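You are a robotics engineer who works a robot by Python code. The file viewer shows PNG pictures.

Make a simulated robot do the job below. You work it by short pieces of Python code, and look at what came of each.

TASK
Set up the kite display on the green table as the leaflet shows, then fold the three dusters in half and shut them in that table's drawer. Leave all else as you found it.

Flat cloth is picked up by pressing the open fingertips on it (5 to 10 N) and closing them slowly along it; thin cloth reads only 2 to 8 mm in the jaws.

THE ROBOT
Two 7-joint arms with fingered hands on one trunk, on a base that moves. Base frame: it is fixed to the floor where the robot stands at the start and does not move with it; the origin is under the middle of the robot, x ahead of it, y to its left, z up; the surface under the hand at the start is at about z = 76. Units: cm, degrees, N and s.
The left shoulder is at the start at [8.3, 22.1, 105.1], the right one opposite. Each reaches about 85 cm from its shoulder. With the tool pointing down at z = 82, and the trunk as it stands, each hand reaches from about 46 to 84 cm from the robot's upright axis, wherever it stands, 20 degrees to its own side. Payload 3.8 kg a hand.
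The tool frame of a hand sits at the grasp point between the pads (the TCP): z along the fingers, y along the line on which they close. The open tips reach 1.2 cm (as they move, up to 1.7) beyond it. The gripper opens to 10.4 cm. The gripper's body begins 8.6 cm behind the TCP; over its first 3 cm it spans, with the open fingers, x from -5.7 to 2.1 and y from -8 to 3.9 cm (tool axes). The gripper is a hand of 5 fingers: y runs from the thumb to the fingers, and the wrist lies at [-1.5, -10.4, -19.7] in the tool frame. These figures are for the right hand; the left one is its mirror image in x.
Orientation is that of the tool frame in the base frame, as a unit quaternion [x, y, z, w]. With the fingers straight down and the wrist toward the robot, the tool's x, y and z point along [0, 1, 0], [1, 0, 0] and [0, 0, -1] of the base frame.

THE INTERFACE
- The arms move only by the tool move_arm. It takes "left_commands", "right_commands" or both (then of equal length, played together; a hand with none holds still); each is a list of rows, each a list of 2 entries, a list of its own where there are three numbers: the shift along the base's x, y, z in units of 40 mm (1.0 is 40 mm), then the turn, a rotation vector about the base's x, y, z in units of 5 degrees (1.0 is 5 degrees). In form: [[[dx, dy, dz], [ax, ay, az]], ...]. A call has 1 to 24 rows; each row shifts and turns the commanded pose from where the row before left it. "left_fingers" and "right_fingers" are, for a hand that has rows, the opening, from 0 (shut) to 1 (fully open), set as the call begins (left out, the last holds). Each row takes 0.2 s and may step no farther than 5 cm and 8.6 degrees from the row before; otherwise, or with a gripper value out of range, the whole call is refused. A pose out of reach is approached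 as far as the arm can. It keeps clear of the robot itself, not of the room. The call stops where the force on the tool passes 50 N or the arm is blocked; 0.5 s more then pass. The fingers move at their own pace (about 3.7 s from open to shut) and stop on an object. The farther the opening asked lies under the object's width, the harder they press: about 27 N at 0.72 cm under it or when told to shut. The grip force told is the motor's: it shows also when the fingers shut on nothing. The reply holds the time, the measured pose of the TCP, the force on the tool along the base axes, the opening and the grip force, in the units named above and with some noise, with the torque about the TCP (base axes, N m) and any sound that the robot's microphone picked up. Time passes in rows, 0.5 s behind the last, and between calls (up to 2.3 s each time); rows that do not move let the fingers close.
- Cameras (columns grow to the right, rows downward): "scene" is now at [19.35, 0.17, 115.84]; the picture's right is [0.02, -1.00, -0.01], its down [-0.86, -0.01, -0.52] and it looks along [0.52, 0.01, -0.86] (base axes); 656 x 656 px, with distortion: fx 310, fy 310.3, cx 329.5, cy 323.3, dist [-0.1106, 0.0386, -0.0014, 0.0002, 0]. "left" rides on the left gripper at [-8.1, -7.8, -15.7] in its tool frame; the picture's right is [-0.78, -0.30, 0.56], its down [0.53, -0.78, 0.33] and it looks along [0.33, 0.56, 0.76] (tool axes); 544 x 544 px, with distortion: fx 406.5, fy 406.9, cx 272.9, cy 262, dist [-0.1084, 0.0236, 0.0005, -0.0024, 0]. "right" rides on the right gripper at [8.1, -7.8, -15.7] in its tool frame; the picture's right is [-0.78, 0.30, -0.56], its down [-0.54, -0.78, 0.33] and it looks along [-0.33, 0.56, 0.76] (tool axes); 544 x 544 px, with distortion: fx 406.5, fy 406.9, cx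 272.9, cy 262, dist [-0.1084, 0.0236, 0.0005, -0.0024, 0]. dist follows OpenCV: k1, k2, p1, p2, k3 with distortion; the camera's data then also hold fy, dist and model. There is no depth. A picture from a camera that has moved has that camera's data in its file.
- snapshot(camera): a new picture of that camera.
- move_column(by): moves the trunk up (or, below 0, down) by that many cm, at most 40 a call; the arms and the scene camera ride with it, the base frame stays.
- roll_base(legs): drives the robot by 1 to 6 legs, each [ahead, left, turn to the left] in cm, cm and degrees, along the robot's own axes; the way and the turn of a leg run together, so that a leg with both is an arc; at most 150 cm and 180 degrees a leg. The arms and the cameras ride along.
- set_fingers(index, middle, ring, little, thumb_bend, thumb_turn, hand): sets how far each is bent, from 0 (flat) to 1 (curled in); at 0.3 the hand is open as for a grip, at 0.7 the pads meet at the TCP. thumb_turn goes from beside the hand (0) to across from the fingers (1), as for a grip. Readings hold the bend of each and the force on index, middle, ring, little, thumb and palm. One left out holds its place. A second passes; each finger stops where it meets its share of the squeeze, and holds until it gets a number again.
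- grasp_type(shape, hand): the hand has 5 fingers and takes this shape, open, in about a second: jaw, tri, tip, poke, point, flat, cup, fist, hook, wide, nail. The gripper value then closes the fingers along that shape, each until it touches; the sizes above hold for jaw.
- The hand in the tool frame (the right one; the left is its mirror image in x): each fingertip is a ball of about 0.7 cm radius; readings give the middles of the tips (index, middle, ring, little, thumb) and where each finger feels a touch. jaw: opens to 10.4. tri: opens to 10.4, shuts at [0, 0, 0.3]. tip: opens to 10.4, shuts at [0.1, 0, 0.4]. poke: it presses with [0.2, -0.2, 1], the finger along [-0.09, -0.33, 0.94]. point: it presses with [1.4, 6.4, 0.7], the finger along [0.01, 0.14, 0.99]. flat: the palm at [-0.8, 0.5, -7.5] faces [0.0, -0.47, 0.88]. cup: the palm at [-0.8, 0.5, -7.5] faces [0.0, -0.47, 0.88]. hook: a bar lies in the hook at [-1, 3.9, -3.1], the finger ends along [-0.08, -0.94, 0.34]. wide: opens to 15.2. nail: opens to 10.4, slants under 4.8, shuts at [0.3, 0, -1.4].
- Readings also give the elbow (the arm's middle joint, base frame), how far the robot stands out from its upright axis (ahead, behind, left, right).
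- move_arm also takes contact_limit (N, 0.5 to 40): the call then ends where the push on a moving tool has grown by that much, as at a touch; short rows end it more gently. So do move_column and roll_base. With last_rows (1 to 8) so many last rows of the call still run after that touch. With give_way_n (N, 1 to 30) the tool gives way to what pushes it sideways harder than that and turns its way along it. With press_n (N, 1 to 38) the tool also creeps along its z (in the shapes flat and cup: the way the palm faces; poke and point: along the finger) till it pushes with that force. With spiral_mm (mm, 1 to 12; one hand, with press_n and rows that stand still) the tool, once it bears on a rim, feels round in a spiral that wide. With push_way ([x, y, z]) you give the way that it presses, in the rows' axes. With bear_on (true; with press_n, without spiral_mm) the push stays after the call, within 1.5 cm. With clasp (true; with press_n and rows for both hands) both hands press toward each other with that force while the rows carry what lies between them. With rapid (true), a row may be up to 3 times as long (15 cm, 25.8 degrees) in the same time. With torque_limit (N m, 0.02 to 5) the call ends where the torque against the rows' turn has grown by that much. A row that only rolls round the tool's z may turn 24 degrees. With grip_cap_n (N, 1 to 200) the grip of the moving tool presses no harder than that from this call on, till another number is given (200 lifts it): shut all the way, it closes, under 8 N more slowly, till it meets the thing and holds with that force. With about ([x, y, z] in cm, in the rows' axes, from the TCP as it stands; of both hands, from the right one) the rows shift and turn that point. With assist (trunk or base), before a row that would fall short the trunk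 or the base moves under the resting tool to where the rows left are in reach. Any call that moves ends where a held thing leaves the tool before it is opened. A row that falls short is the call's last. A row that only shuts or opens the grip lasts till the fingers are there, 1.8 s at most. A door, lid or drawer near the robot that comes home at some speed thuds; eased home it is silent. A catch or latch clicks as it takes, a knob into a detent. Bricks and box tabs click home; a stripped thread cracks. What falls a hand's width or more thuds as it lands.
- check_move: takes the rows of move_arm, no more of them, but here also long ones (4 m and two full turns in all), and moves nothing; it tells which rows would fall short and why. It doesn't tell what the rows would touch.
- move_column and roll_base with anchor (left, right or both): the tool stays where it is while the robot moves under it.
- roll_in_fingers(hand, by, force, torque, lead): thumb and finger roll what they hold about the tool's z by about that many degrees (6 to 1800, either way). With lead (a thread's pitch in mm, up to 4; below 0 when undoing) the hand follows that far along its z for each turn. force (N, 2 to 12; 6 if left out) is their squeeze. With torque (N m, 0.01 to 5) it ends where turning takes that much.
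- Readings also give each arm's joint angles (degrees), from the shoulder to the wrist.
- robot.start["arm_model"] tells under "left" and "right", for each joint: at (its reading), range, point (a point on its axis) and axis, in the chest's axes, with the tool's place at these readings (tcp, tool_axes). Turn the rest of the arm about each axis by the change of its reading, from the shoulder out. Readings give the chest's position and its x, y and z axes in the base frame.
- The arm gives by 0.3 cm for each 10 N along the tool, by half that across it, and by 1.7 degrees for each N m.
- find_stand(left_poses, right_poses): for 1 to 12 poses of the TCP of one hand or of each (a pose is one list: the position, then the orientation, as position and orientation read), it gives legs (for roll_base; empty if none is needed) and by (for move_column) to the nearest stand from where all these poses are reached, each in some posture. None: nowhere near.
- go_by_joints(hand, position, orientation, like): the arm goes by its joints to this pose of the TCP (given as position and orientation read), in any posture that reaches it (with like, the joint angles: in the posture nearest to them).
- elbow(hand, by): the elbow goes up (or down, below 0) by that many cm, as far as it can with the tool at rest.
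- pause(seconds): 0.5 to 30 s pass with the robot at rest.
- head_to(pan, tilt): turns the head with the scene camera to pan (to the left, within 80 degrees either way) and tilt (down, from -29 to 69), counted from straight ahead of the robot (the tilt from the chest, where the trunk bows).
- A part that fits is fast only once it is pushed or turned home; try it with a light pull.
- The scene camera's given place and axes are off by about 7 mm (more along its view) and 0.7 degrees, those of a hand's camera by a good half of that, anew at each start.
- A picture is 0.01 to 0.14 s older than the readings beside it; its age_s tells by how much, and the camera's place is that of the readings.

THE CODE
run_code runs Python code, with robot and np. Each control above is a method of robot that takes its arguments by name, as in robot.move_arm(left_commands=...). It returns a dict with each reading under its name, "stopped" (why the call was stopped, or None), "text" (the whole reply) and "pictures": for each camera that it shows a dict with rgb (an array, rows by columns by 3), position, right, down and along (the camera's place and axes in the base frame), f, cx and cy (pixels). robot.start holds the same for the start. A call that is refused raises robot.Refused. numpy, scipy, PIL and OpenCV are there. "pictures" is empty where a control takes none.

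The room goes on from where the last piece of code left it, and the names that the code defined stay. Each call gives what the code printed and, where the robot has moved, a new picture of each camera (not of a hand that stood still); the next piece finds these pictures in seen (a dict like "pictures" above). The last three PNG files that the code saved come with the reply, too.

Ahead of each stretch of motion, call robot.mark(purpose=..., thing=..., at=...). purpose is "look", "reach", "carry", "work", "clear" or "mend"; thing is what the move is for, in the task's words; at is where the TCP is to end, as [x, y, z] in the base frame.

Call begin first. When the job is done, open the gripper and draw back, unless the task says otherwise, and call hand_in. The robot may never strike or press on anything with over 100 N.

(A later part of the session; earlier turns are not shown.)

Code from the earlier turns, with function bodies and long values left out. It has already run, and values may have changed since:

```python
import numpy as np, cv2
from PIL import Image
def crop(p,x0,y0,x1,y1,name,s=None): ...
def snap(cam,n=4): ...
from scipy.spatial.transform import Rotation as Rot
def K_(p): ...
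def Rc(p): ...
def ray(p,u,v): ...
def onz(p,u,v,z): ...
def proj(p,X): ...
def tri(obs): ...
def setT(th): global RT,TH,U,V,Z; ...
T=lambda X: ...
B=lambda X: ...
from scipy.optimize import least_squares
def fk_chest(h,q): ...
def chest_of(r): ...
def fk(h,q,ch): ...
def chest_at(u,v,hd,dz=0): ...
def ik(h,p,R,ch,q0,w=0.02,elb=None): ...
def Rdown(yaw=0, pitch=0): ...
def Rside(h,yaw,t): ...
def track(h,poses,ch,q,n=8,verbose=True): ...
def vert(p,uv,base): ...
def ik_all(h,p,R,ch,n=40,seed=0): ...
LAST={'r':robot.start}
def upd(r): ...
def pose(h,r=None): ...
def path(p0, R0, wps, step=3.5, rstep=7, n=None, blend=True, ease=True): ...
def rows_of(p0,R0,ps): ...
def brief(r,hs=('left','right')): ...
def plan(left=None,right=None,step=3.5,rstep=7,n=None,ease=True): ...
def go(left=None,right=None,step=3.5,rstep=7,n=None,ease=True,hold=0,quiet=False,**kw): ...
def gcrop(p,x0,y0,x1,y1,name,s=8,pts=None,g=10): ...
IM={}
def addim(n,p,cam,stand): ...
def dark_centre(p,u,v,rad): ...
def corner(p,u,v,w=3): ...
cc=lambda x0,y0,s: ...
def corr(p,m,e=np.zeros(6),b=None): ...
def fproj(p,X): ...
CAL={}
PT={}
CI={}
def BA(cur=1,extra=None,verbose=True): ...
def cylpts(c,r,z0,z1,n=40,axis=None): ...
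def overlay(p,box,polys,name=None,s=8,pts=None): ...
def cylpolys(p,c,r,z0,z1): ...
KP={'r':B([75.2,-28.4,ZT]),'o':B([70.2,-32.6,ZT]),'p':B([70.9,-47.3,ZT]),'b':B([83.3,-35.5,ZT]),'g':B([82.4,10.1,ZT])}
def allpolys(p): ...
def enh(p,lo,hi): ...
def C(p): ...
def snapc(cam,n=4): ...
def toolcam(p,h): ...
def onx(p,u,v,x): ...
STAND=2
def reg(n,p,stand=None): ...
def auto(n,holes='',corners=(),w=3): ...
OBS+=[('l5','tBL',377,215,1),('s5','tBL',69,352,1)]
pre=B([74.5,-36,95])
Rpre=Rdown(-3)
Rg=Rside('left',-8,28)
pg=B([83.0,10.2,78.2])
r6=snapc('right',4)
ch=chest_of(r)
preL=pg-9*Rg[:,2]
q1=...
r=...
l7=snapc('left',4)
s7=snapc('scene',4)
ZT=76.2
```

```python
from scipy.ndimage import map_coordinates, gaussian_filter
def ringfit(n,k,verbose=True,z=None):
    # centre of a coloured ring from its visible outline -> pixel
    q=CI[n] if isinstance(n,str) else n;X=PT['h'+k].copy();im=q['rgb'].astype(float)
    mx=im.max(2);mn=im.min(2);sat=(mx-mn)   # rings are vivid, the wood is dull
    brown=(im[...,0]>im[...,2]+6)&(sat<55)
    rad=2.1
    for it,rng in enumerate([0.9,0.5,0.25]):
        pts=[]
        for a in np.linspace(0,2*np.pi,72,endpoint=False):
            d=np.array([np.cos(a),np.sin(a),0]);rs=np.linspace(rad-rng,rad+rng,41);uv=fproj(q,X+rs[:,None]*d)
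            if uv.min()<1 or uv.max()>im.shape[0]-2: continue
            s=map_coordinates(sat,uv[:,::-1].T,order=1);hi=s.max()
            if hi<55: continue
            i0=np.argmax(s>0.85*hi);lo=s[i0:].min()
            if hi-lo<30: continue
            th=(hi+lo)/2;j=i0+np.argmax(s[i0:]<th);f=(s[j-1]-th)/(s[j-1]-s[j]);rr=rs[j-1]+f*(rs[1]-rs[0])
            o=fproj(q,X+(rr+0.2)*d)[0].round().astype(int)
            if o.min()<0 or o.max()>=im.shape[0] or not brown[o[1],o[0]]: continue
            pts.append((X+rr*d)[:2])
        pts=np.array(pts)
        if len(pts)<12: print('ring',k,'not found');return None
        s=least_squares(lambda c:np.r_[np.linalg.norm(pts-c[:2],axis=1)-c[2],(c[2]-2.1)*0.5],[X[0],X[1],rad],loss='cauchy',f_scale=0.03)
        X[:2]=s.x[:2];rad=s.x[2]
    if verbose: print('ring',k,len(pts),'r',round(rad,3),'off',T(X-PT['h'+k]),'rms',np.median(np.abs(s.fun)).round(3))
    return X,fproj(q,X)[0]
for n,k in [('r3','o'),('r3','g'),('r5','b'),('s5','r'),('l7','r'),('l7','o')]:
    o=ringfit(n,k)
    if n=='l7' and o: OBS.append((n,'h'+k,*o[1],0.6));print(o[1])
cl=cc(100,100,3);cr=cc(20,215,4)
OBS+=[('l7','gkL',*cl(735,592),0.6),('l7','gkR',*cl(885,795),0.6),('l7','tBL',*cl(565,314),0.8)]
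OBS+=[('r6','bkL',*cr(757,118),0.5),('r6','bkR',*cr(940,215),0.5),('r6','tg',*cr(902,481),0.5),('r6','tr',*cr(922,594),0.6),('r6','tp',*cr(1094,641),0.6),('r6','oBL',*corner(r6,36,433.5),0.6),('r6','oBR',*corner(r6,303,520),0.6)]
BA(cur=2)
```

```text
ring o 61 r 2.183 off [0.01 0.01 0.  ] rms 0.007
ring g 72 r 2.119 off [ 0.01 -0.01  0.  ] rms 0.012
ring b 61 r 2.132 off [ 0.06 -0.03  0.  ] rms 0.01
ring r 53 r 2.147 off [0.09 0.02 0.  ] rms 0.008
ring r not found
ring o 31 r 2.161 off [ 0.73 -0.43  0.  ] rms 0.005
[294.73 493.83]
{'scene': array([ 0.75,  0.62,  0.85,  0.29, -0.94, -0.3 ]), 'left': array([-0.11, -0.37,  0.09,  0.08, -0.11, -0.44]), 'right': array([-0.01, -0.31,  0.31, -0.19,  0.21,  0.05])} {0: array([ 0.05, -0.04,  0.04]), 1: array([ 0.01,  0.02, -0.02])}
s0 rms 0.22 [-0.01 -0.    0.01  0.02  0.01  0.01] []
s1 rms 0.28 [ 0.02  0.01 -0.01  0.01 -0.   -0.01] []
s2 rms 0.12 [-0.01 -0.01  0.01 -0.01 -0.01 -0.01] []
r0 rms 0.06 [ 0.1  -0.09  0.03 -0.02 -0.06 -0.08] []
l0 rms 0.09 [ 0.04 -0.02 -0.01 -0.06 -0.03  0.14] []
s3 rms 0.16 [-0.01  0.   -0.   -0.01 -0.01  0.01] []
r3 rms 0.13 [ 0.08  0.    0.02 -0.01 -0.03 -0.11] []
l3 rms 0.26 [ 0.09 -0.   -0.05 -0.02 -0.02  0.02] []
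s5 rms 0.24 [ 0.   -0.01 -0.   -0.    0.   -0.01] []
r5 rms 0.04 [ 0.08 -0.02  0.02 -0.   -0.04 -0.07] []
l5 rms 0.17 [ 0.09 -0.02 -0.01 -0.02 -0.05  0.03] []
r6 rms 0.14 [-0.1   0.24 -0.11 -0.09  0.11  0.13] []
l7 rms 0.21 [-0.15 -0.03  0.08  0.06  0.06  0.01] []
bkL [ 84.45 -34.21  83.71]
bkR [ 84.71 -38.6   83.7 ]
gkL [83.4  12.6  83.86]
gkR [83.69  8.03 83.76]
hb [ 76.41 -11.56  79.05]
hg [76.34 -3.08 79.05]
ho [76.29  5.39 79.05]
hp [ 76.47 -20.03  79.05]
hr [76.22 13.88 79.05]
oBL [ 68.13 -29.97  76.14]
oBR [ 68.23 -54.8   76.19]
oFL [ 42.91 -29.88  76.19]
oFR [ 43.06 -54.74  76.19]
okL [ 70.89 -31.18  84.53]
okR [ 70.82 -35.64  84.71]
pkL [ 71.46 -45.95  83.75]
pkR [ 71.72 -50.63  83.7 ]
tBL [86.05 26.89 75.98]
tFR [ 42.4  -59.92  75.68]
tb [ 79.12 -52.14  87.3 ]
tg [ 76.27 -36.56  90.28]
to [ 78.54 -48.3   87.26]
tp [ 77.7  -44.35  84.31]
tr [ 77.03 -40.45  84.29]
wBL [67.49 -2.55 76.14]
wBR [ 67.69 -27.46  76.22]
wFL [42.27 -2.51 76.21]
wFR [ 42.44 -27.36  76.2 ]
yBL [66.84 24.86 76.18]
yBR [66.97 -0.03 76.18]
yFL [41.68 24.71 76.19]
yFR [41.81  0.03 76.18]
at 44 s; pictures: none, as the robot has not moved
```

```python
ZT=75.95
def fitcyl(views,c0,r0=1.3,h0=2.4,z0=None,fixr=False):
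    # views: list of (cam, silhouette pixel list); upright cylinder standing at z0
    z0=ZT if z0 is None else z0
    def f(x):
        res=[]
        for q,pts in views:
            uv=fproj(q,cylpts([x[0],x[1]],x[2],z0,z0+x[3],90)).astype(np.float32);h=cv2.convexHull(uv*1.0)[:,0].astype(float)
            a=h;b=np.roll(h,-1,0);nn=np.c_[(b-a)[:,1],-(b-a)[:,0]];nn/=np.linalg.norm(nn,axis=1)[:,None]+1e-12
            if ((a.mean(0)-a)*nn).sum()>0: nn=-nn
            res+=[((np.array(p)-a)*nn).sum(1).max() for p in pts]
        return np.r_[res,(x[2]-r0)*(50 if fixr else 2),(x[3]-h0)*(50 if fixr else 2)]
    s=least_squares(f,[c0[0],c0[1],r0,h0],diff_step=1e-3,x_scale=0.1)
    return np.array([s.x[0],s.x[1],z0]),s.x[2],s.x[3],np.abs(s.fun).max()
gcrop(l7,330,330,400,400,'a.png',12)
lt=toolcam(l7,'left');rt=toolcam(r6,'right')
a=gcrop(lt,200,200,380,520,None,3,pts=fproj(lt,np.array(l7['st']['left_fingertips'])),g=20)
b=gcrop(rt,180,200,360,520,None,3,pts=fproj(rt,np.array(r6['st']['right_fingertips'])),g=20)
Image.fromarray(np.hstack([a,b])).save('b.png')
for k,pts in dict(r=[(165,425),(149,470),(165,515),(220,534),(290,505),(317,460)],o=[(237,805),(262,750),(330,715),(265,856),(325,877),(385,858),(411,820)],b=[(645,265),(665,228),(660,312),(700,330),(765,304),(791,268)]).items():
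    o=fitcyl([(CI['r6'],[cr(*p) for p in pts])],KP[k]+B([.8,-.5,0]));print(k,T(o[0]),o[1:]);KP[k]=o[0]
```

```text
r [ 75.89 -29.04  75.95] (np.float64(1.3771474591091757), np.float64(2.301128231673424), np.float64(0.7363025462289255))
o [ 70.89 -33.44  75.95] (np.float64(1.404654359780294), np.float64(2.2305109216402434), np.float64(0.6800634068374152))
b [ 84.67 -36.46  75.95] (np.float64(1.3805910763390015), np.float64(2.245729847662953), np.float64(0.37468157851681927))
at 44 s; pictures: a.png, b.png
```

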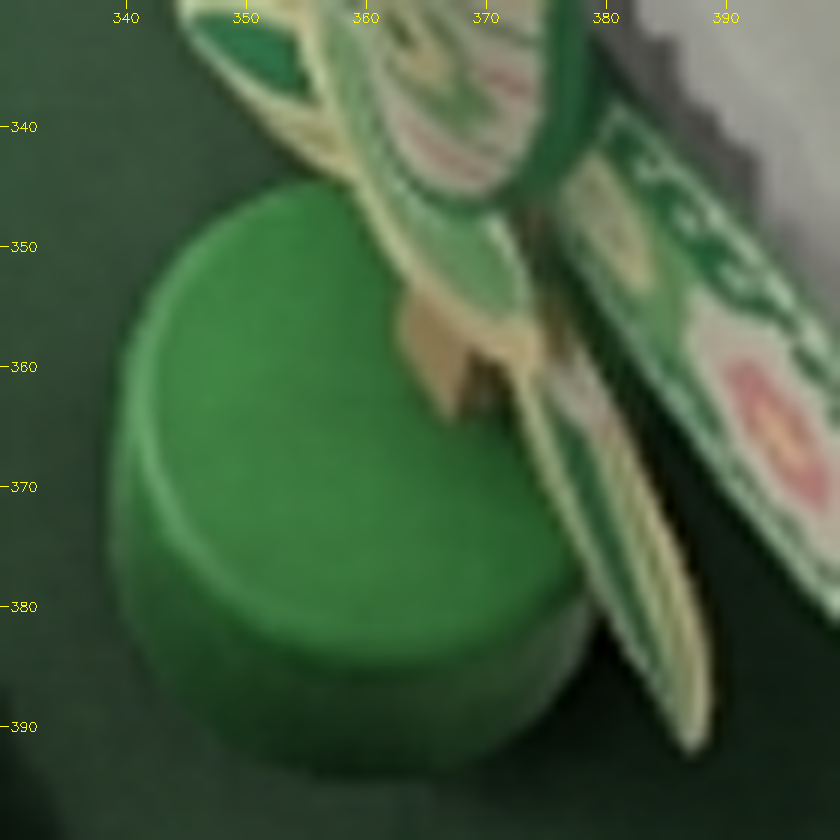

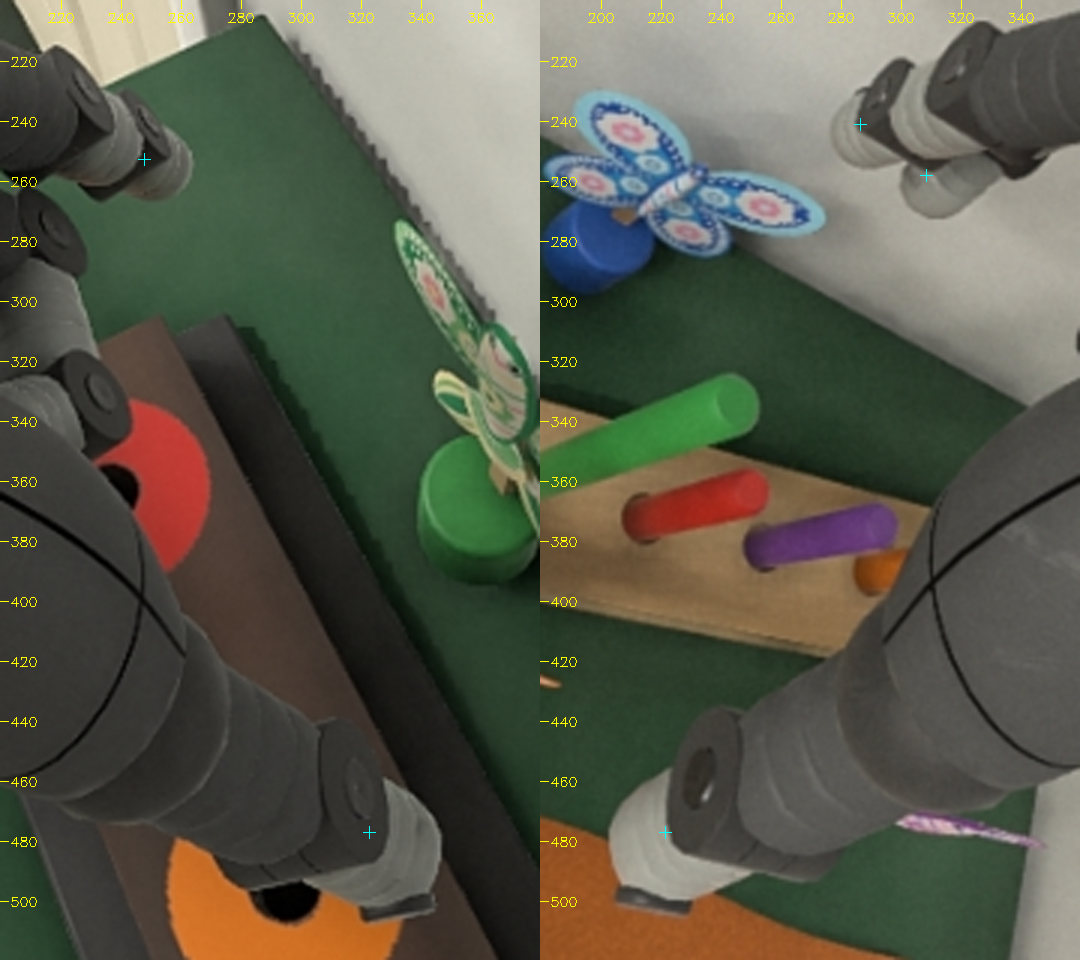

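```python
import inspect
def rawtool(p,h):
    q=dict(p);P_,R_=pose(h,p['st']);q['position']=R_.T@(p['position']-P_)
    for k in('right','down','along'): q[k]=R_.T@p[k]
    return q
TIPO=[('left',rawtool(l7,'left'),np.array(l7['st']['left_fingertips'])[[0,4]],np.array([[251,253.8],[325.3,479.5]]),np.array([[.7],[1.5]])),
      ('right',rawtool(r6,'right'),np.array(r6['st']['right_fingertips'])[[0,1,4]],np.array([[289.2,243],[312,260.3],[224.1,479.5]]),np.array([[.8],[.8],[1.5]]))]
def BA(cur=1,extra=None,verbose=True):
    ims=list(IM);names=sorted({o[1] for o in OBS if sum(q[1]==o[1] for q in OBS)>1});stands=sorted({v['stand'] for v in IM.values()}-{cur})
    X0=np.array([PT[k] if k in PT else tri([(IM[o[0]]['p'],o[2],o[3]) for o in OBS if o[1]==k])[0] for k in names])
    by={n:[(names.index(o[1]),o[2],o[3],o[4]) for o in OBS if o[0]==n and o[1] in names] for n in ims};by={n:np.array(v) for n,v in by.items() if len(v)}
    cams=['scene','left','right'];n1=18;n2=n1+6*len(ims);n3=n2+3*len(stands)
    def un(x):
        m=dict(zip(cams,x[:18].reshape(3,6)));e=dict(zip(ims,x[n1:n2].reshape(-1,6)));b=dict(zip(stands,x[n2:n3].reshape(-1,3)));return m,e,b,x[n3:].reshape(-1,3)
    def f(x,det=False):
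        m,e,b,X=un(x);res=[];D={}
        for n,a in by.items():
            I=IM[n];q=corr(I['p'],m[I['cam']],e[n],b.get(I['stand']));d=fproj(q,X[a[:,0].astype(int)])-a[:,1:3];res.append((d/a[:,3:4]).ravel());D[n]=d
        if det: return D
        res+=[m['scene']/[.5,.5,.7,.5,.5,.5],m['left']/[.25,.25,.35,.25,.25,.25],m['right']/[.25,.25,.35,.25,.25,.25]]
        for h,q,Xt,uv,sg in TIPO: res.append(((fproj(corr(q,m[h]),Xt)-uv)/sg).ravel())
        for n in ims: res.append(e[n]/([.04]*3+[.05]*3 if IM[n]['cam']=='scene' else [.2]*3+[.25]*3))
        for s in stands: res.append(b[s]/[.3,.3,.3])
        P_=dict(zip(names,X))
        hz=np.array([P_[k][2] for k in names if k[0]=='h' and len(k)==2]);res.append((hz-hz.mean())/0.02)
        cz=np.array([P_[k][2] for k in names if k[0] in 'ywo' and k[1] in 'FB']);res.append((cz-cz.mean())/0.1)
        if extra: res.append(extra(P_))
        return np.concatenate(res)
    s=least_squares(f,np.r_[np.zeros(n3),X0.ravel()],loss='soft_l1',f_scale=2.0,max_nfev=15)
    m,e,b,X=un(s.x);CAL.update(m);PT.update(zip(names,X));ERR.update(e)
    for n in ims: CI[n]=corr(IM[n]['p'],m[IM[n]['cam']],e[n],b.get(IM[n]['stand']))
    if verbose:
        print(m,b);D=f(s.x,True)
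        for n in D: print(n,'rms',np.sqrt((D[n]**2).mean()).round(2),e[n],[(names[int(a[0])],d.round(1)) for a,d in zip(by[n],D[n]) if np.abs(d).max()>1.5])
        print('; '.join(f'{k} {T(PT[k])}' for k in names))
ERR={}
BA(cur=2)
def told(n,X):
    # world point -> where the arm's own reckoning has it, by the picture n
    a=CI[n];b=C(IM[n]['p']);return b['position']+Rc(b)@(Rc(a).T@(np.array(X)-a['position']))
ZT=np.mean([PT[k][2] for k in PT if k[0] in 'ywo' and k[1] in 'FB'])-0.22;print(ZT)
c=cc(330,330,12)
gs=[c(*p) for p in [(300,180),(200,228),(135,350),(110,530),(140,650),(230,742),(380,778),(520,712),(588,615)]]
o=fitcyl([(CI['l7'],gs)],B([83.7,10.2,0]),1.39,2.25);print(T(o[0]),o[1:],'told',T(told('l7',o[0])));KP['g']=o[0]
print('stand back edge',T(onz(CI['l7'],*cl(460,617),PT['hr'][2])),T(onz(CI['l7'],*cl(665,1020),PT['hr'][2])),'plate',T(onz(CI['l7'],*cl(528,616),ZT+.6)),'table back',T(onz(CI['l7'],*cl(1000,930),ZT)))
```

```text
{'scene': array([ 0.7 ,  0.63,  0.86,  0.31, -0.97, -0.3 ]), 'left': array([-0.24, -0.44,  0.12,  0.07, -0.15, -0.45]), 'right': array([-0.14, -0.41,  0.32, -0.15,  0.14,  0.  ])} {0: array([ 0.05, -0.04,  0.04]), 1: array([ 0.  ,  0.01, -0.01])}
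s0 rms 0.22 [-0.01 -0.    0.    0.01  0.01  0.02] []
s1 rms 0.28 [ 0.02  0.01 -0.01  0.01 -0.   -0.01] []
s2 rms 0.12 [-0.01 -0.    0.01 -0.   -0.   -0.  ] []
r0 rms 0.05 [ 0.07 -0.15  0.06 -0.07 -0.1  -0.16] []
l0 rms 0.08 [-0.05 -0.02 -0.08 -0.1   0.03  0.16] []
s3 rms 0.16 [-0.01  0.    0.   -0.01 -0.01  0.01] []
r3 rms 0.12 [ 0.1  -0.05  0.06 -0.05 -0.09 -0.18] []
l3 rms 0.28 [ 0.04 -0.03 -0.07 -0.07  0.03  0.03] []
s5 rms 0.23 [-0.   -0.01  0.   -0.    0.01 -0.01] []
r5 rms 0.04 [ 0.09 -0.08  0.05 -0.05 -0.09 -0.13] []
l5 rms 0.18 [ 0.03 -0.05 -0.04 -0.06 -0.01  0.05] []
r6 rms 0.12 [-0.07  0.16 -0.07 -0.14  0.12  0.11] []
l7 rms 0.2 [-0.04 -0.04  0.06  0.09  0.02 -0.02] []
bkL [ 84.47 -34.11  83.72]; bkR [ 84.73 -38.5   83.71]; gkL [83.42 12.69 83.86]; gkR [83.71  8.11 83.75]; hb [ 76.43 -11.48  79.05]; hg [76.36 -3.   79.05]; ho [76.3   5.47 79.05]; hp [ 76.49 -19.94  79.05]; hr [76.23 13.96 79.05]; oBL [ 68.16 -29.9   76.13]; oBR [ 68.28 -54.74  76.18]; oFL [ 42.95 -29.81  76.17]; oFR [ 43.11 -54.67  76.18]; okL [ 70.92 -31.11  84.53]; okR [ 70.86 -35.56  84.7 ]; pkL [ 71.5  -45.88  83.74]; pkR [ 71.76 -50.55  83.69]; tBL [86.07 26.99 75.99]; tFR [ 42.45 -59.87  75.65]; tb [ 79.18 -52.07  87.29]; tg [ 76.31 -36.48  90.28]; to [ 78.59 -48.23  87.25]; tp [ 77.75 -44.27  84.3 ]; tr [ 77.07 -40.37  84.28]; wBL [67.51 -2.47 76.14]; wBR [ 67.73 -27.39  76.2 ]; wFL [42.3  -2.44 76.19]; wFR [ 42.47 -27.3   76.18]; yBL [66.86 24.95 76.17]; yBR [67.    0.04 76.17]; yFL [41.69 24.79 76.18]; yFR [41.83  0.1  76.16]
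75.95216342413896
[83.48 10.46 75.95] (np.float64(1.3724372823785695), np.float64(2.293314737143477), np.float64(0.7428284081086515)) told [83.53 10.44 75.88]
stand back edge [78.92 17.34 79.05] [78.96  7.36 79.05] plate [80.61 17.9  76.55] table back [86.56  6.1  75.95]
at 44 s; pictures: none, as the robot has not moved
```

```python
tg_=told('l7',KP['g'])
pg=tg_+[0,0,1.6]-Rg@np.array([-0.05,0,0.35])
print(T(pg))
r=go(left=[(pg-4.5*Rg[:,2],Rg)],step=1.2,left_fingers=0.48,quiet=True)
r=go(left=[(pg,Rg)],step=0.8,contact_limit=4)
print(r['left_fingertips'])
l8=snapc('left',3);q=reg('l8',l8)
overlay(q,(200,230,420,450),cylpolys(q,tg_,1.37,tg_[2],tg_[2]+2.29),'a.png',4,pts=pose('left')[0]+np.array(r['left_fingertips'])[[0,4]]@pose('left')[1].T)
```

```text
[83.32 10.47 77.76]
t 50.0 stopped: None
  * left_touch [None, None, [3.62, 2.45, -2.88], None, None]
  * left joints allow a turn about the tool's z of [260.0, -50.0]
  left T [83.39 10.54 77.8 ] F(T) [-0.52  0.31  0.8 ] M [-0.01, -0.04, -0.01] w 4.88 g 0.0 ff [0.1, 0.0, 0.4, 0.1, 0.0, 0.0] 
     q [92.7, 6.1, -90.4, 66.7, 36.8, -98.2, 149.1] elb [51.76 27.75 98.78]
[[0.03, 3.15, 0.35], [0.88, -0.45, -4.73], [2.49, -0.72, -5.48], [3.63, -0.81, -6.26], [0.05, -3.31, 0.31]]
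at 50 s; pictures: scene, left, a.png
```

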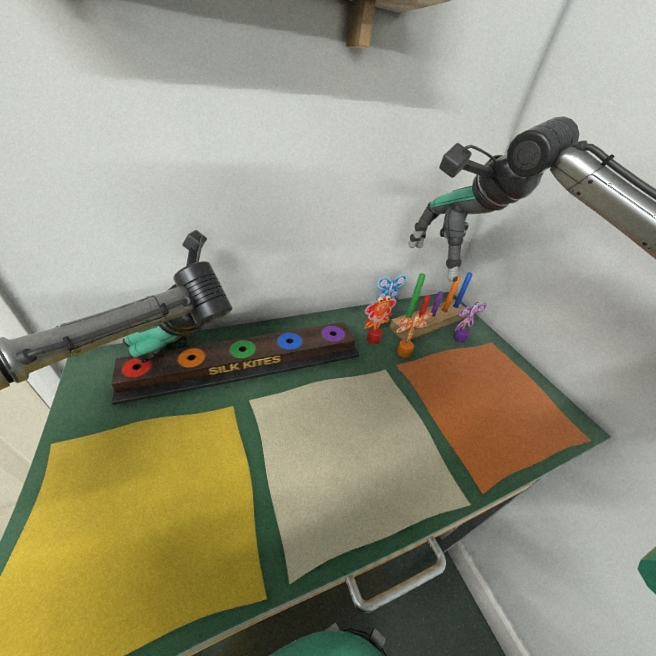

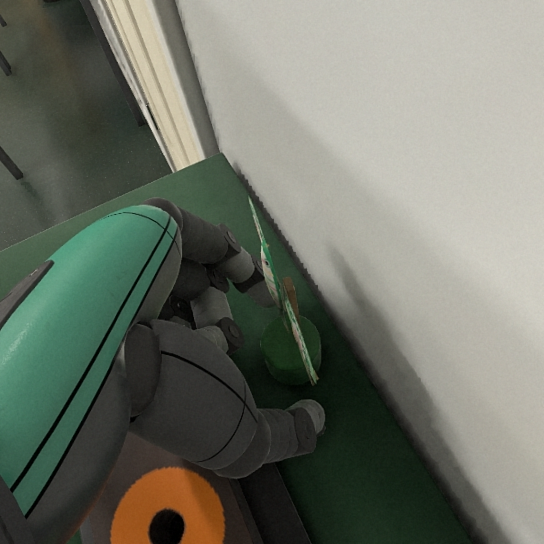

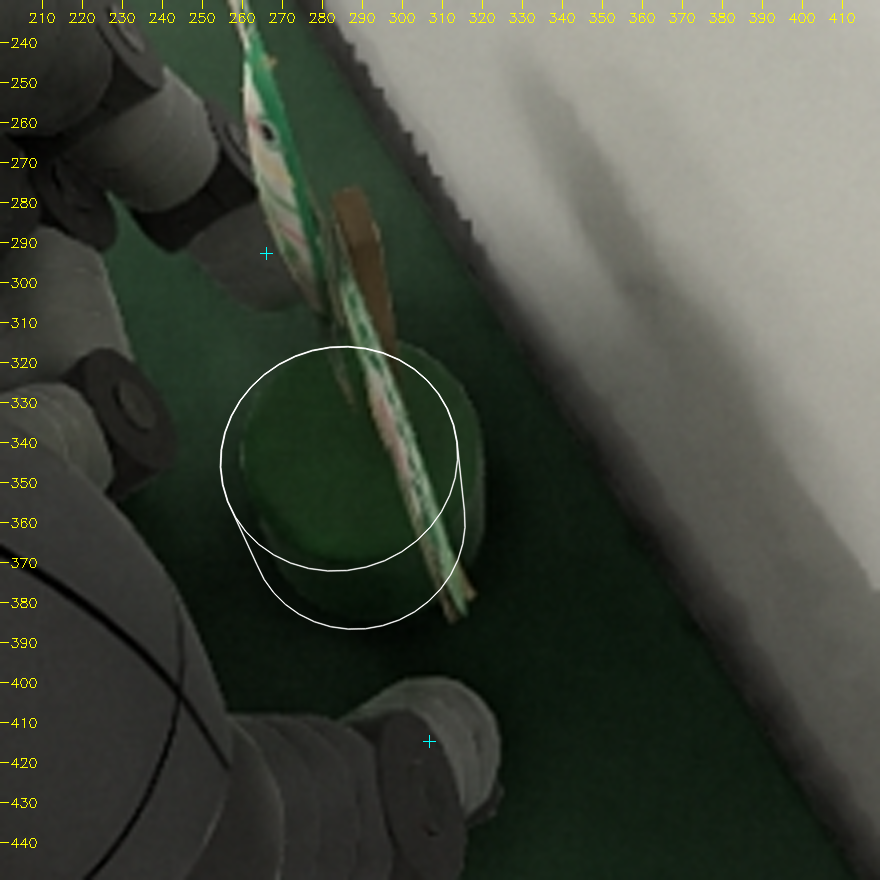

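```python
o=ringfit('l8','o');print(dark_centre(l8,167,527,28))
def gam(p,g=0.6):
    q=dict(p);q['rgb']=(255*(p['rgb']/255.)**g).astype(np.uint8);return q
gcrop(gam(l8),245,300,335,400,'a.png',10)
print('tBL',fproj(q,PT['tBL']),corner(l8,222,152))
```

```text
ring o 40 r 2.185 off [ 0.12 -0.02  0.  ] rms 0.009
None
tBL [[221.04 150.6 ]] (222.4775390625, 152.80470275878906)
at 50 s; pictures: a.png
```

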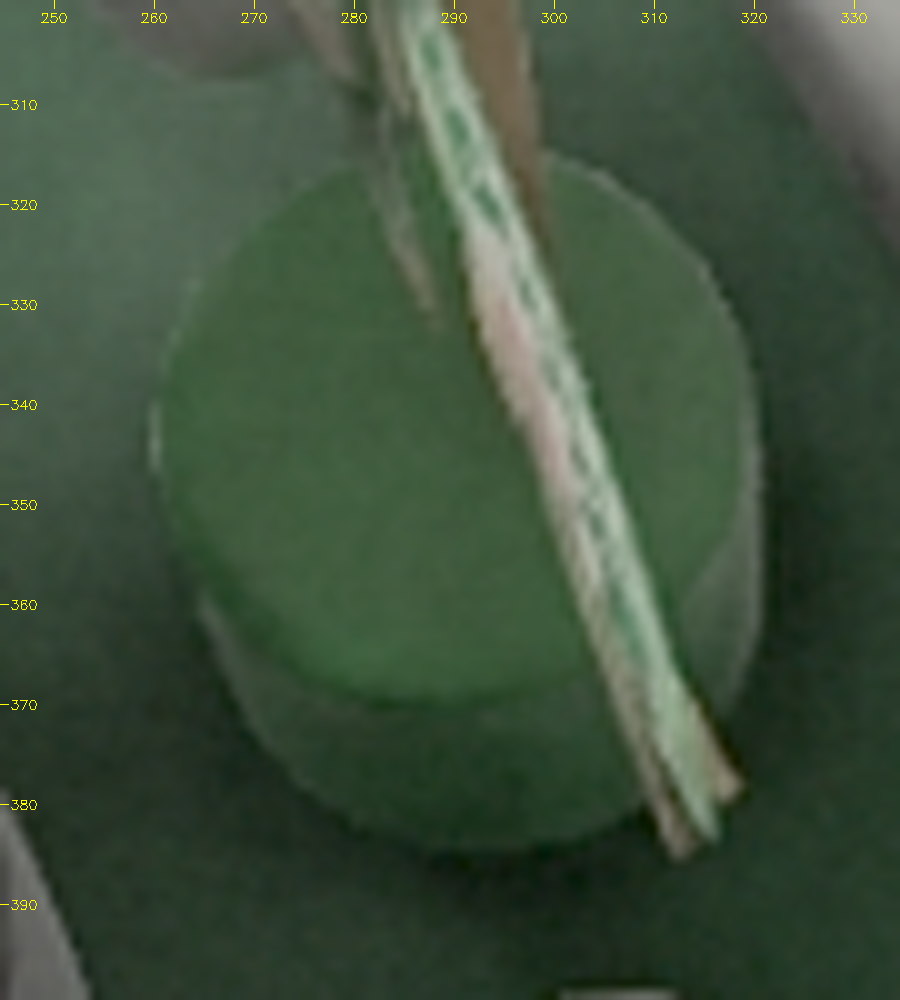

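```python
c=cc(245,300,10)
gs8=[c(*p) for p in [(340,170),(230,245),(165,360),(152,450),(200,615),(270,760),(380,838),(490,851),(600,830),(745,690),(764,520),(745,345),(680,228),(570,160)]]
o=fitcyl([(q,gs8)],tg_,1.39,2.25,z0=tg_[2]);print(T(o[0]),o[1:])
P_,R_=pose('left');mid=P_+R_@np.mean(np.array(r['left_fingertips'])[[0,4]],0);print('mid',T(mid))
d=o[0]-mid;d[2]=0;print(T(d))
```

```text
[83.81 10.45 75.88] (np.float64(1.4140437962629595), np.float64(2.1492067222316056), np.float64(0.4438579911322288))
mid [83.49 10.45 77.49]
[0.32 0.   0.  ]
at 50 s; pictures: none, as the robot has not moved
```

```python
P_,R_=pose('left')
r=go(left=[(P_+B([0.28,0,-0.08]),R_)],n=1,hold=6,left_fingers=0.0,grip_cap_n=22)
print(r['left_fingertips'])
l9=snapc('left',3)
```

```text
t 51.9 stopped: None
  * left_mean force [-0.33, -0.21, 0.63]
  * left_touch [[-0.18, 1.32, 0.4], None, None, None, [-0.14, -1.4, 0.24]]
  * right_mean force [-0.21, -0.02, -0.14]
  * left joints allow a turn about the tool's z of [250.0, -50.0]
  left T [83.58 10.53 77.67] F(T) [-0.22 -0.02  0.2 ] M [0.03, -0.04, 0.02] w 2.28 g 9.8 ff [9.7, 0.1, 0.3, 0.0, 9.7, 0.1] 
     q [92.7, 5.7, -90.4, 65.8, 36.7, -97.7, 148.8] elb [51.82 27.63 98.71]
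[[-0.07, 1.81, 0.37], [0.96, -0.38, -5.03], [2.5, -0.72, -5.86], [3.58, -0.86, -6.52], [-0.05, -1.8, 0.33]]
at 52 s; pictures: scene, left
```

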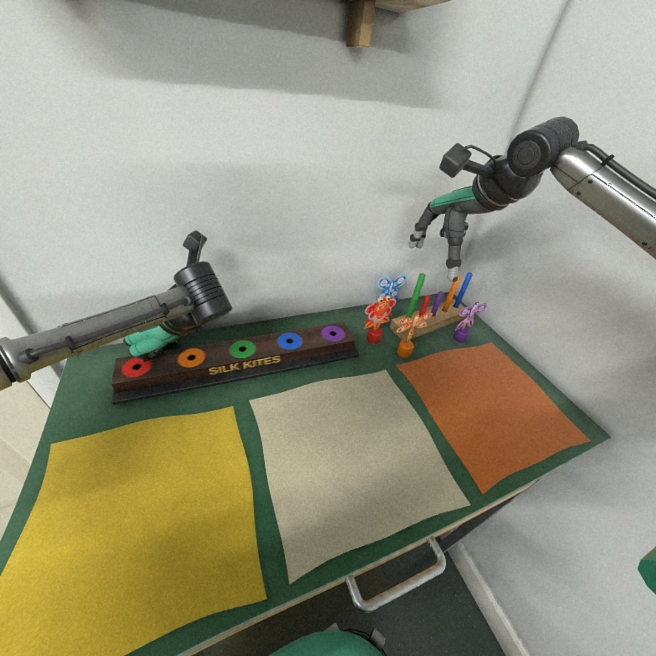

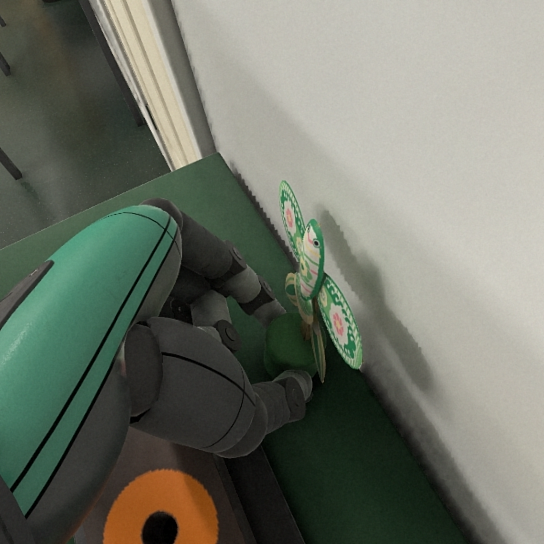

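```python
q=reg('l9',l9);P_,R_=pose('left')
overlay(gam(q),(230,170,380,430),cylpolys(q,o[0],1.4,o[0][2],o[0][2]+2.2),'a.png',4,pts=P_+np.array(r['left_fingertips'])[[0,4]]@R_.T)
gcrop(gam(l9),245,295,345,410,'b.png',9)
print(r['text'])
```

```text
time: 51.9
left_position: [73.9, 40.43, 77.67]
left_orientation: [-0.115, 0.964, 0.027, 0.24]
left_ft_force: [-0.2, -0.1, 0.2]
left_mean force: [-0.33, -0.21, 0.63]
left_moment: [0.03, -0.04, 0.02]
left_gripper_width: 2.28
left_grasp_force: 9.8
left_shape: tip
left_bend: [0.62, 0.96, 0.98, 0.99, 0.62, 1.0]
left_finger forces: [9.7, 0.1, 0.3, 0.0, 9.7, 0.1]
left_fingertips: [[-0.07, 1.81, 0.37], [0.96, -0.38, -5.03], [2.5, -0.72, -5.86], [3.58, -0.86, -6.52], [-0.05, -1.8, 0.33]]
left_touch: [[-0.18, 1.32, 0.4], -, -, -, [-0.14, -1.4, 0.24]]
left_joint angles: [92.7, 5.7, -90.4, 65.8, 36.7, -97.7, 148.8]
left_elbow: [38.09, 44.7, 98.71]
right_position: [82.55, -6.21, 94.93]
right_orientation: [0.584, 0.812, 0.0, -0.001]
right_ft_force: [-0.2, -0.1, -0.2]
right_mean force: [-0.21, -0.02, -0.14]
right_moment: [0.01, -0.04, -0.01]
right_gripper_width: 10.21
right_grasp_force: 0.1
right_shape: tri
right_bend: [0.31, 0.3, 0.95, 0.96, 0.3, 0.97]
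right_finger forces: [0.1, 0.0, 0.0, 0.0, 0.0, 0.1]
right_fingertips: [[0.82, 5.81, 0.31], [-0.89, 5.87, 0.47], [-2.44, -0.73, -5.44], [-3.63, -0.8, -6.06], [-0.02, -5.99, 0.23]]
right_joint angles: [81.1, 80.7, -47.8, 101.4, 74.6, -75.3, 24.9]
right_elbow: [48.7, -30.4, 104.1]
left joints allow a turn about the tool's z of: [250.0, -50.0]
trunk travel left (down, up): [-14.1, 31.6]
robot x, y, heading: [13.57, 9.07, 24.6]
stands out: [69.0, 36.0, 36.0, 57.0]
chest position: [17.72, 11.03, 106.03]
chest axes: [[0.8782, 0.4024, -0.2587], [-0.4165, 0.9091, 0.0001], [0.2353, 0.1077, 0.9659]]
head pan, tilt: [-24.9, 26.0]
at 52 s; pictures: a.png, b.png
```

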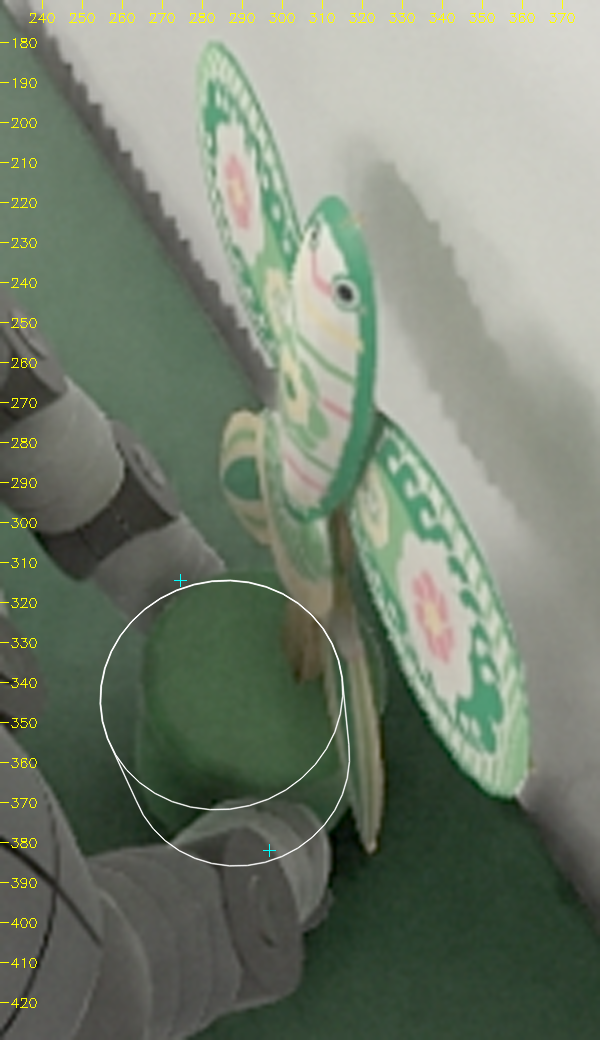

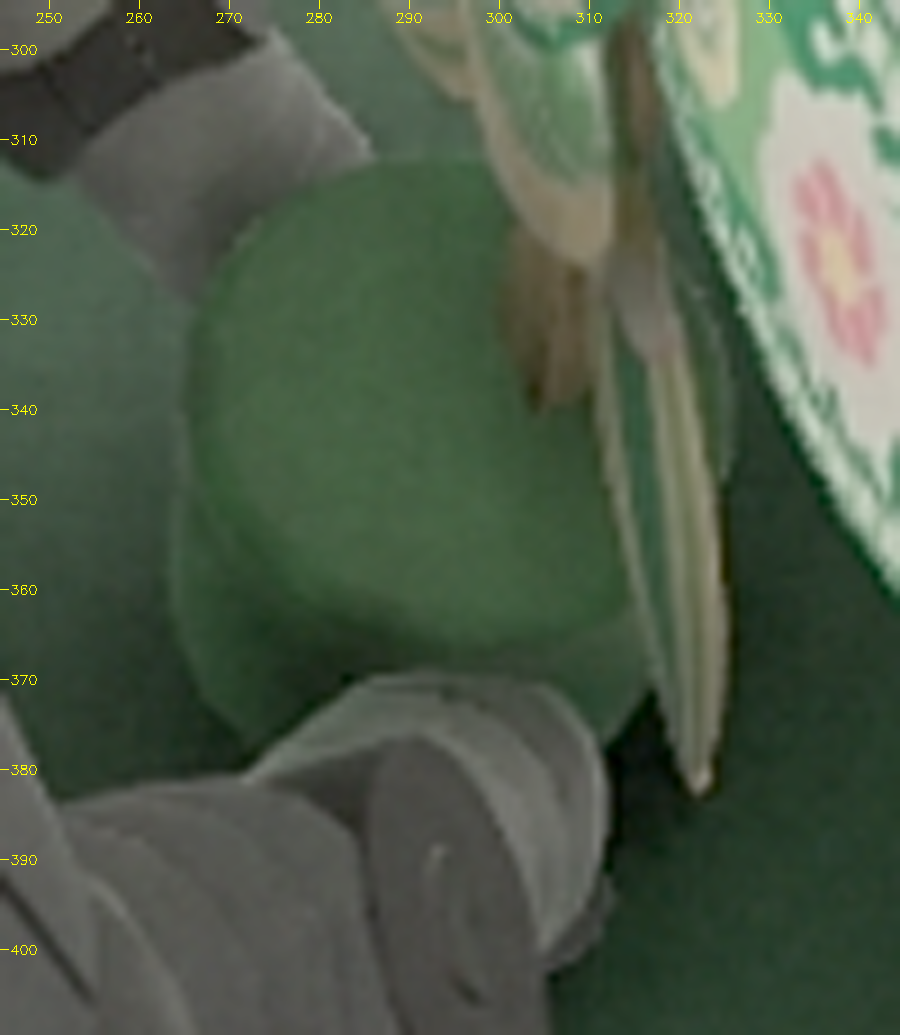

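```python
r=upd(robot.pause(seconds=0.5));brief(r,['left']);print(r['left_fingertips'])
l10=snapc('left',2)
a=gcrop(gam(l9),245,170,375,410,None,4);b=gcrop(gam(l10),245,170,375,410,None,4)
Image.fromarray(np.hstack([a,b])).save('a.png')
```

```text
t 52.4 stopped: None
  * left_mean force [-0.36, -0.26, 0.13]
  * left_touch [[-0.15, 1.28, 0.43], None, None, None, [-0.15, -1.23, 0.29]]
  * right_mean force [-0.22, -0.03, -0.15]
  left T [83.58 10.53 77.66] F(T) [-0.48 -0.13  0.1 ] M [0.04, -0.05, 0.02] w 2.25 g 9.8 ff [8.6, 0.1, 0.0, 0.1, 8.5, 0.0] 
     q [92.6, 5.7, -90.4, 65.8, 36.7, -97.7, 148.8] elb [51.82 27.63 98.71]
[[-0.07, 1.81, 0.37], [0.87, -0.47, -5.47], [2.48, -0.79, -6.27], [3.64, -0.76, -6.79], [-0.05, -1.8, 0.33]]
at 52 s; pictures: scene, a.png
```

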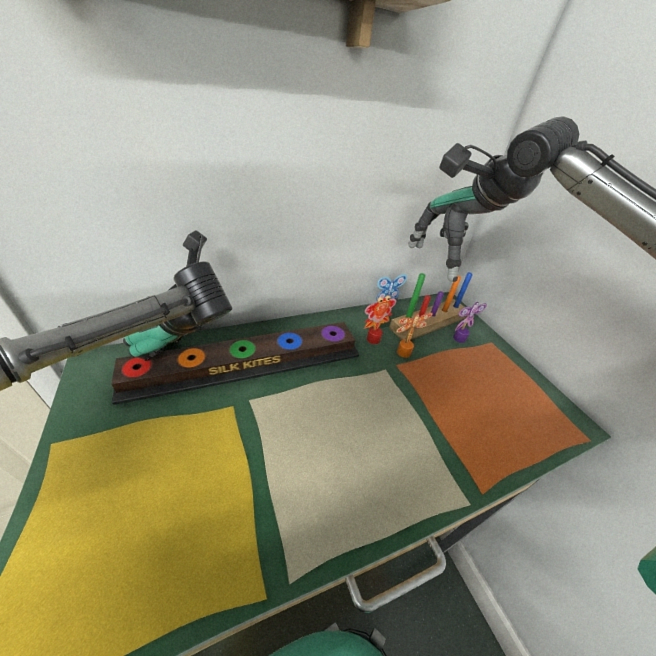

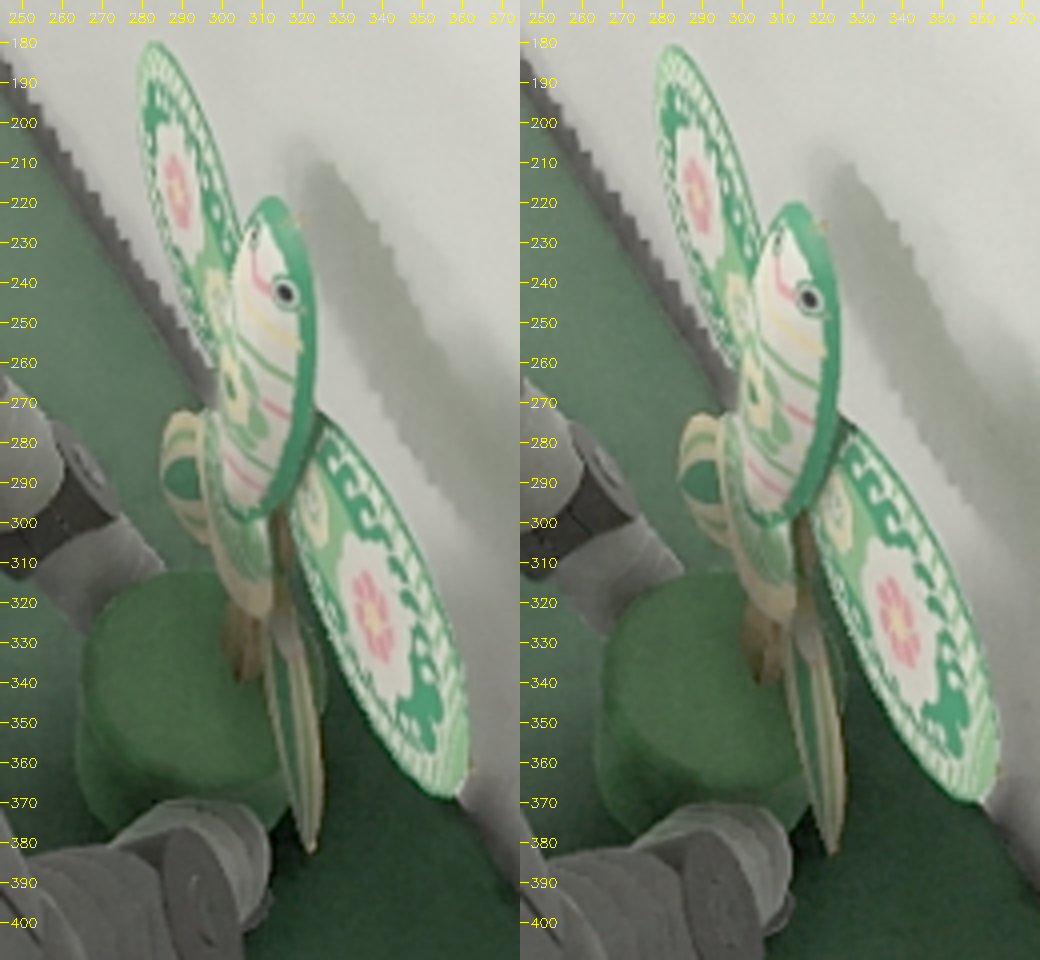

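```python
r=upd(robot.pause(seconds=4));brief(r,['left']);print(r['left_fingertips'])
l11=snapc('left',2)
a=gcrop(gam(l10),245,170,375,410,None,4);b=gcrop(gam(l11),245,170,375,410,None,4)
Image.fromarray(np.hstack([a,b])).save('a.png')
```

```text
t 56.4 stopped: None
  * left_mean force [-0.39, -0.31, 0.09]
  * left_touch [[-0.1, 1.33, 0.41], None, None, None, [-0.13, -1.31, 0.3]]
  * right_mean force [-0.21, -0.03, -0.16]
  left T [83.57 10.52 77.67] F(T) [-0.52 -0.23  0.1 ] M [0.04, -0.04, 0.04] w 2.25 g 9.9 ff [8.5, 0.1, 0.1, 0.0, 8.4, 0.1] 
     q [92.6, 5.7, -90.4, 65.8, 36.7, -97.7, 148.8] elb [51.82 27.63 98.71]
[[-0.07, 1.81, 0.37], [0.88, -0.27, -5.9], [2.51, -0.5, -6.6], [3.72, -0.48, -7.1], [-0.05, -1.8, 0.33]]
at 56 s; pictures: scene, a.png
```

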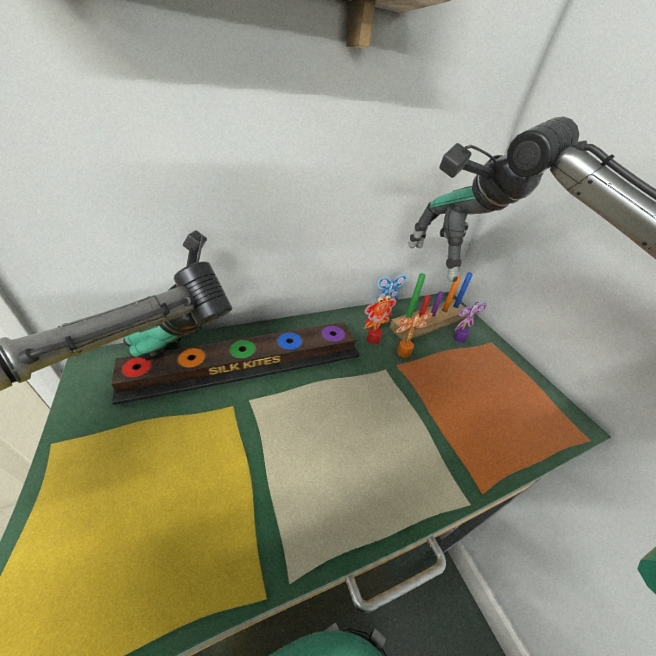

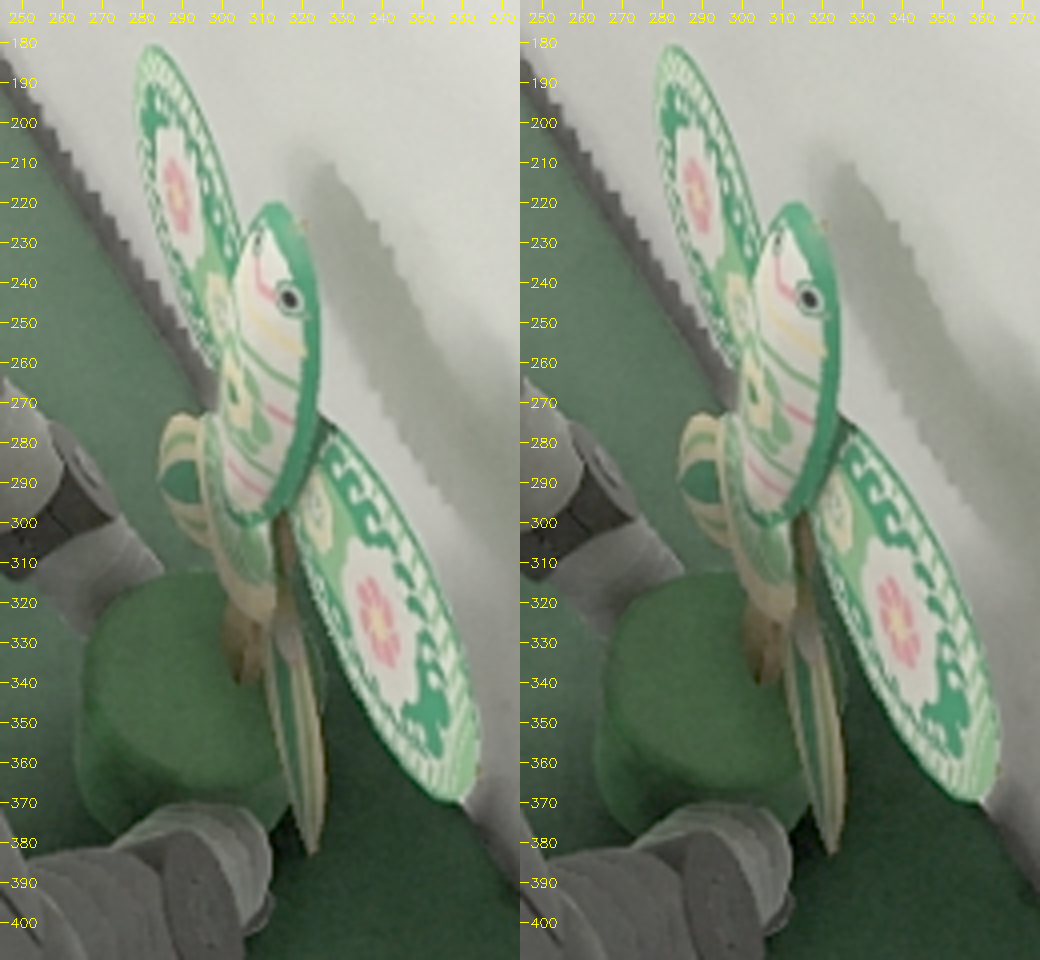

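```python
P_,R_=pose('left')
park=B([66,37,88]);Rpark=Rside('left',-18,38)
robot.mark(purpose="carry",thing="green kite",at=park.tolist())
r=go(left=[(P_+B([-0.3,0,3]),R_),(P_+B([-2.5,2,7]),Rside('left',-9,31)),(B([72,26,88]),Rside('left',-14,36)),(park,Rpark)],step=2.2)
r6b=snapc('right',3);q=reg('r6b',r6b)
print(T(told('r6',PT['tg'])))
```

```text
t 60.3 stopped: None
  * left_touch [[-0.21, 1.28, 0.36], None, None, None, [-0.17, -1.34, 0.3]]
  * left joints allow a turn about the tool's z of [360.0, -50.0]
  left T [65.96 36.94 88.04] F(T) [-0.47  0.18 -0.2 ] M [0.01, -0.06, 0.02] w 2.3 g 9.6 ff [8.0, 0.0, 0.0, 0.1, 7.9, 0.0] 
     q [92.3, 84.1, -82.8, 139.0, 33.8, -84.0, 140.9] elb [ 27.39  55.08 104.29]
[ 76.35 -36.64  90.35]
at 60 s; pictures: scene, left
```

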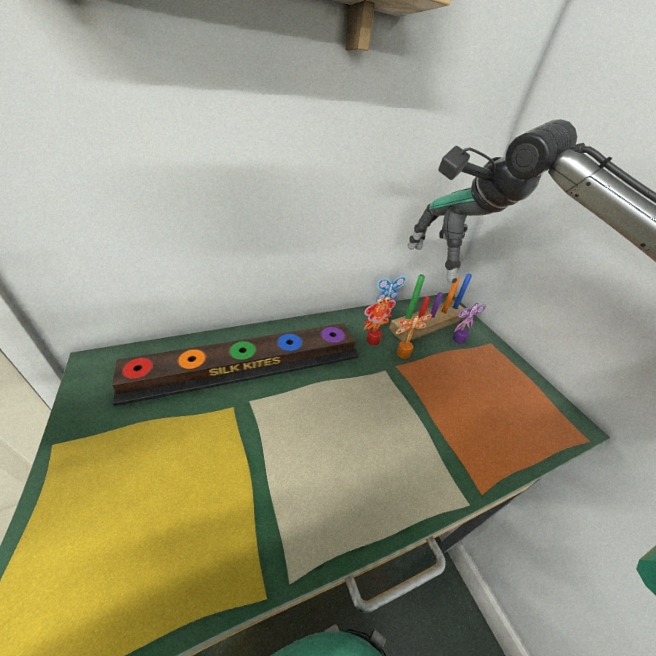

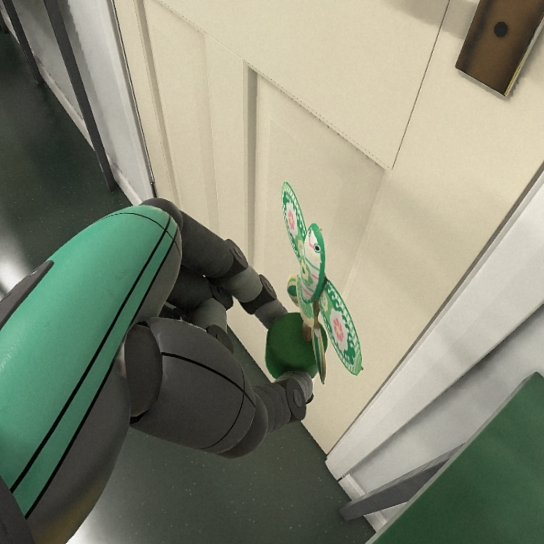

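```python
for k,uv in dict(g=(602,587),r=(782,631),p=(942,668)).items():
    X=vert(CI['r6'],cr(*uv),PT['t'+k]);print(k,T(X),T(onz(CI['r6'],*cr(*uv),78.2)))
print('rack corners',[T(onz(CI['r6'],*cr(*uv),78.2)) for uv in [(541,446),(480,708)]],[T(onz(CI['r6'],*cr(*uv),ZT)) for uv in [(505,468),(446,697)]])
X=told('r6',PT['tg']);X[2]=86.3
Rr=Rdown(-3)
robot.mark(purpose="reach",thing="green rod",at=X.tolist())
r=go(right=[(X+[0,0,5],Rr),(X,Rr)],n=14,right_fingers=0.32)
print(r['right_fingertips'])
r12=snapc('right',3);q=reg('r12',r12)
P_,R_=pose('right')
overlay(q,(130,230,400,480),cylpolys(q,X,0.55,78.2,90.35),'a.png',4,pts=P_+np.array(r['right_fingertips'])[[0,1,4]]@R_.T)
```

```text
g [ 76.37 -36.43  78.26] [ 76.38 -36.44  78.2 ]
r [ 77.06 -40.38  78.47] [ 77.14 -40.49  78.2 ]
p [ 77.77 -44.25  78.63] [ 77.91 -44.48  78.2 ]
rack corners [array([ 78.47, -34.12,  78.2 ]), array([ 73.27, -35.11,  78.2 ])] [array([ 78.43, -34.08,  75.95]), array([ 73.6 , -34.93,  75.95])]
t 63.6 stopped: None
  * left_touch [[-0.25, 1.35, 0.38], None, None, None, [-0.24, -1.35, 0.25]]
  * right joints allow a turn about the tool's z of [150.0, -110.0]
  right T [ 76.42 -36.58  86.38] F(T) [0.07 0.19 0.  ] M [-0.03, 0.0, -0.01] w 3.48 g 0.0 ff [0.1, 0.0, 0.0, 0.0, 0.1, 0.1] 
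     q [72.0, 80.0, -52.0, 99.0, 70.3, -62.5, 25.9] elb [ 34.21 -46.02 102.69]
[[0.89, 2.42, 0.37], [-0.92, 2.45, 0.32], [-2.44, -0.73, -5.44], [-3.58, -0.82, -6.15], [0.08, -2.43, 0.36]]
at 64 s; pictures: scene, right, a.png
```

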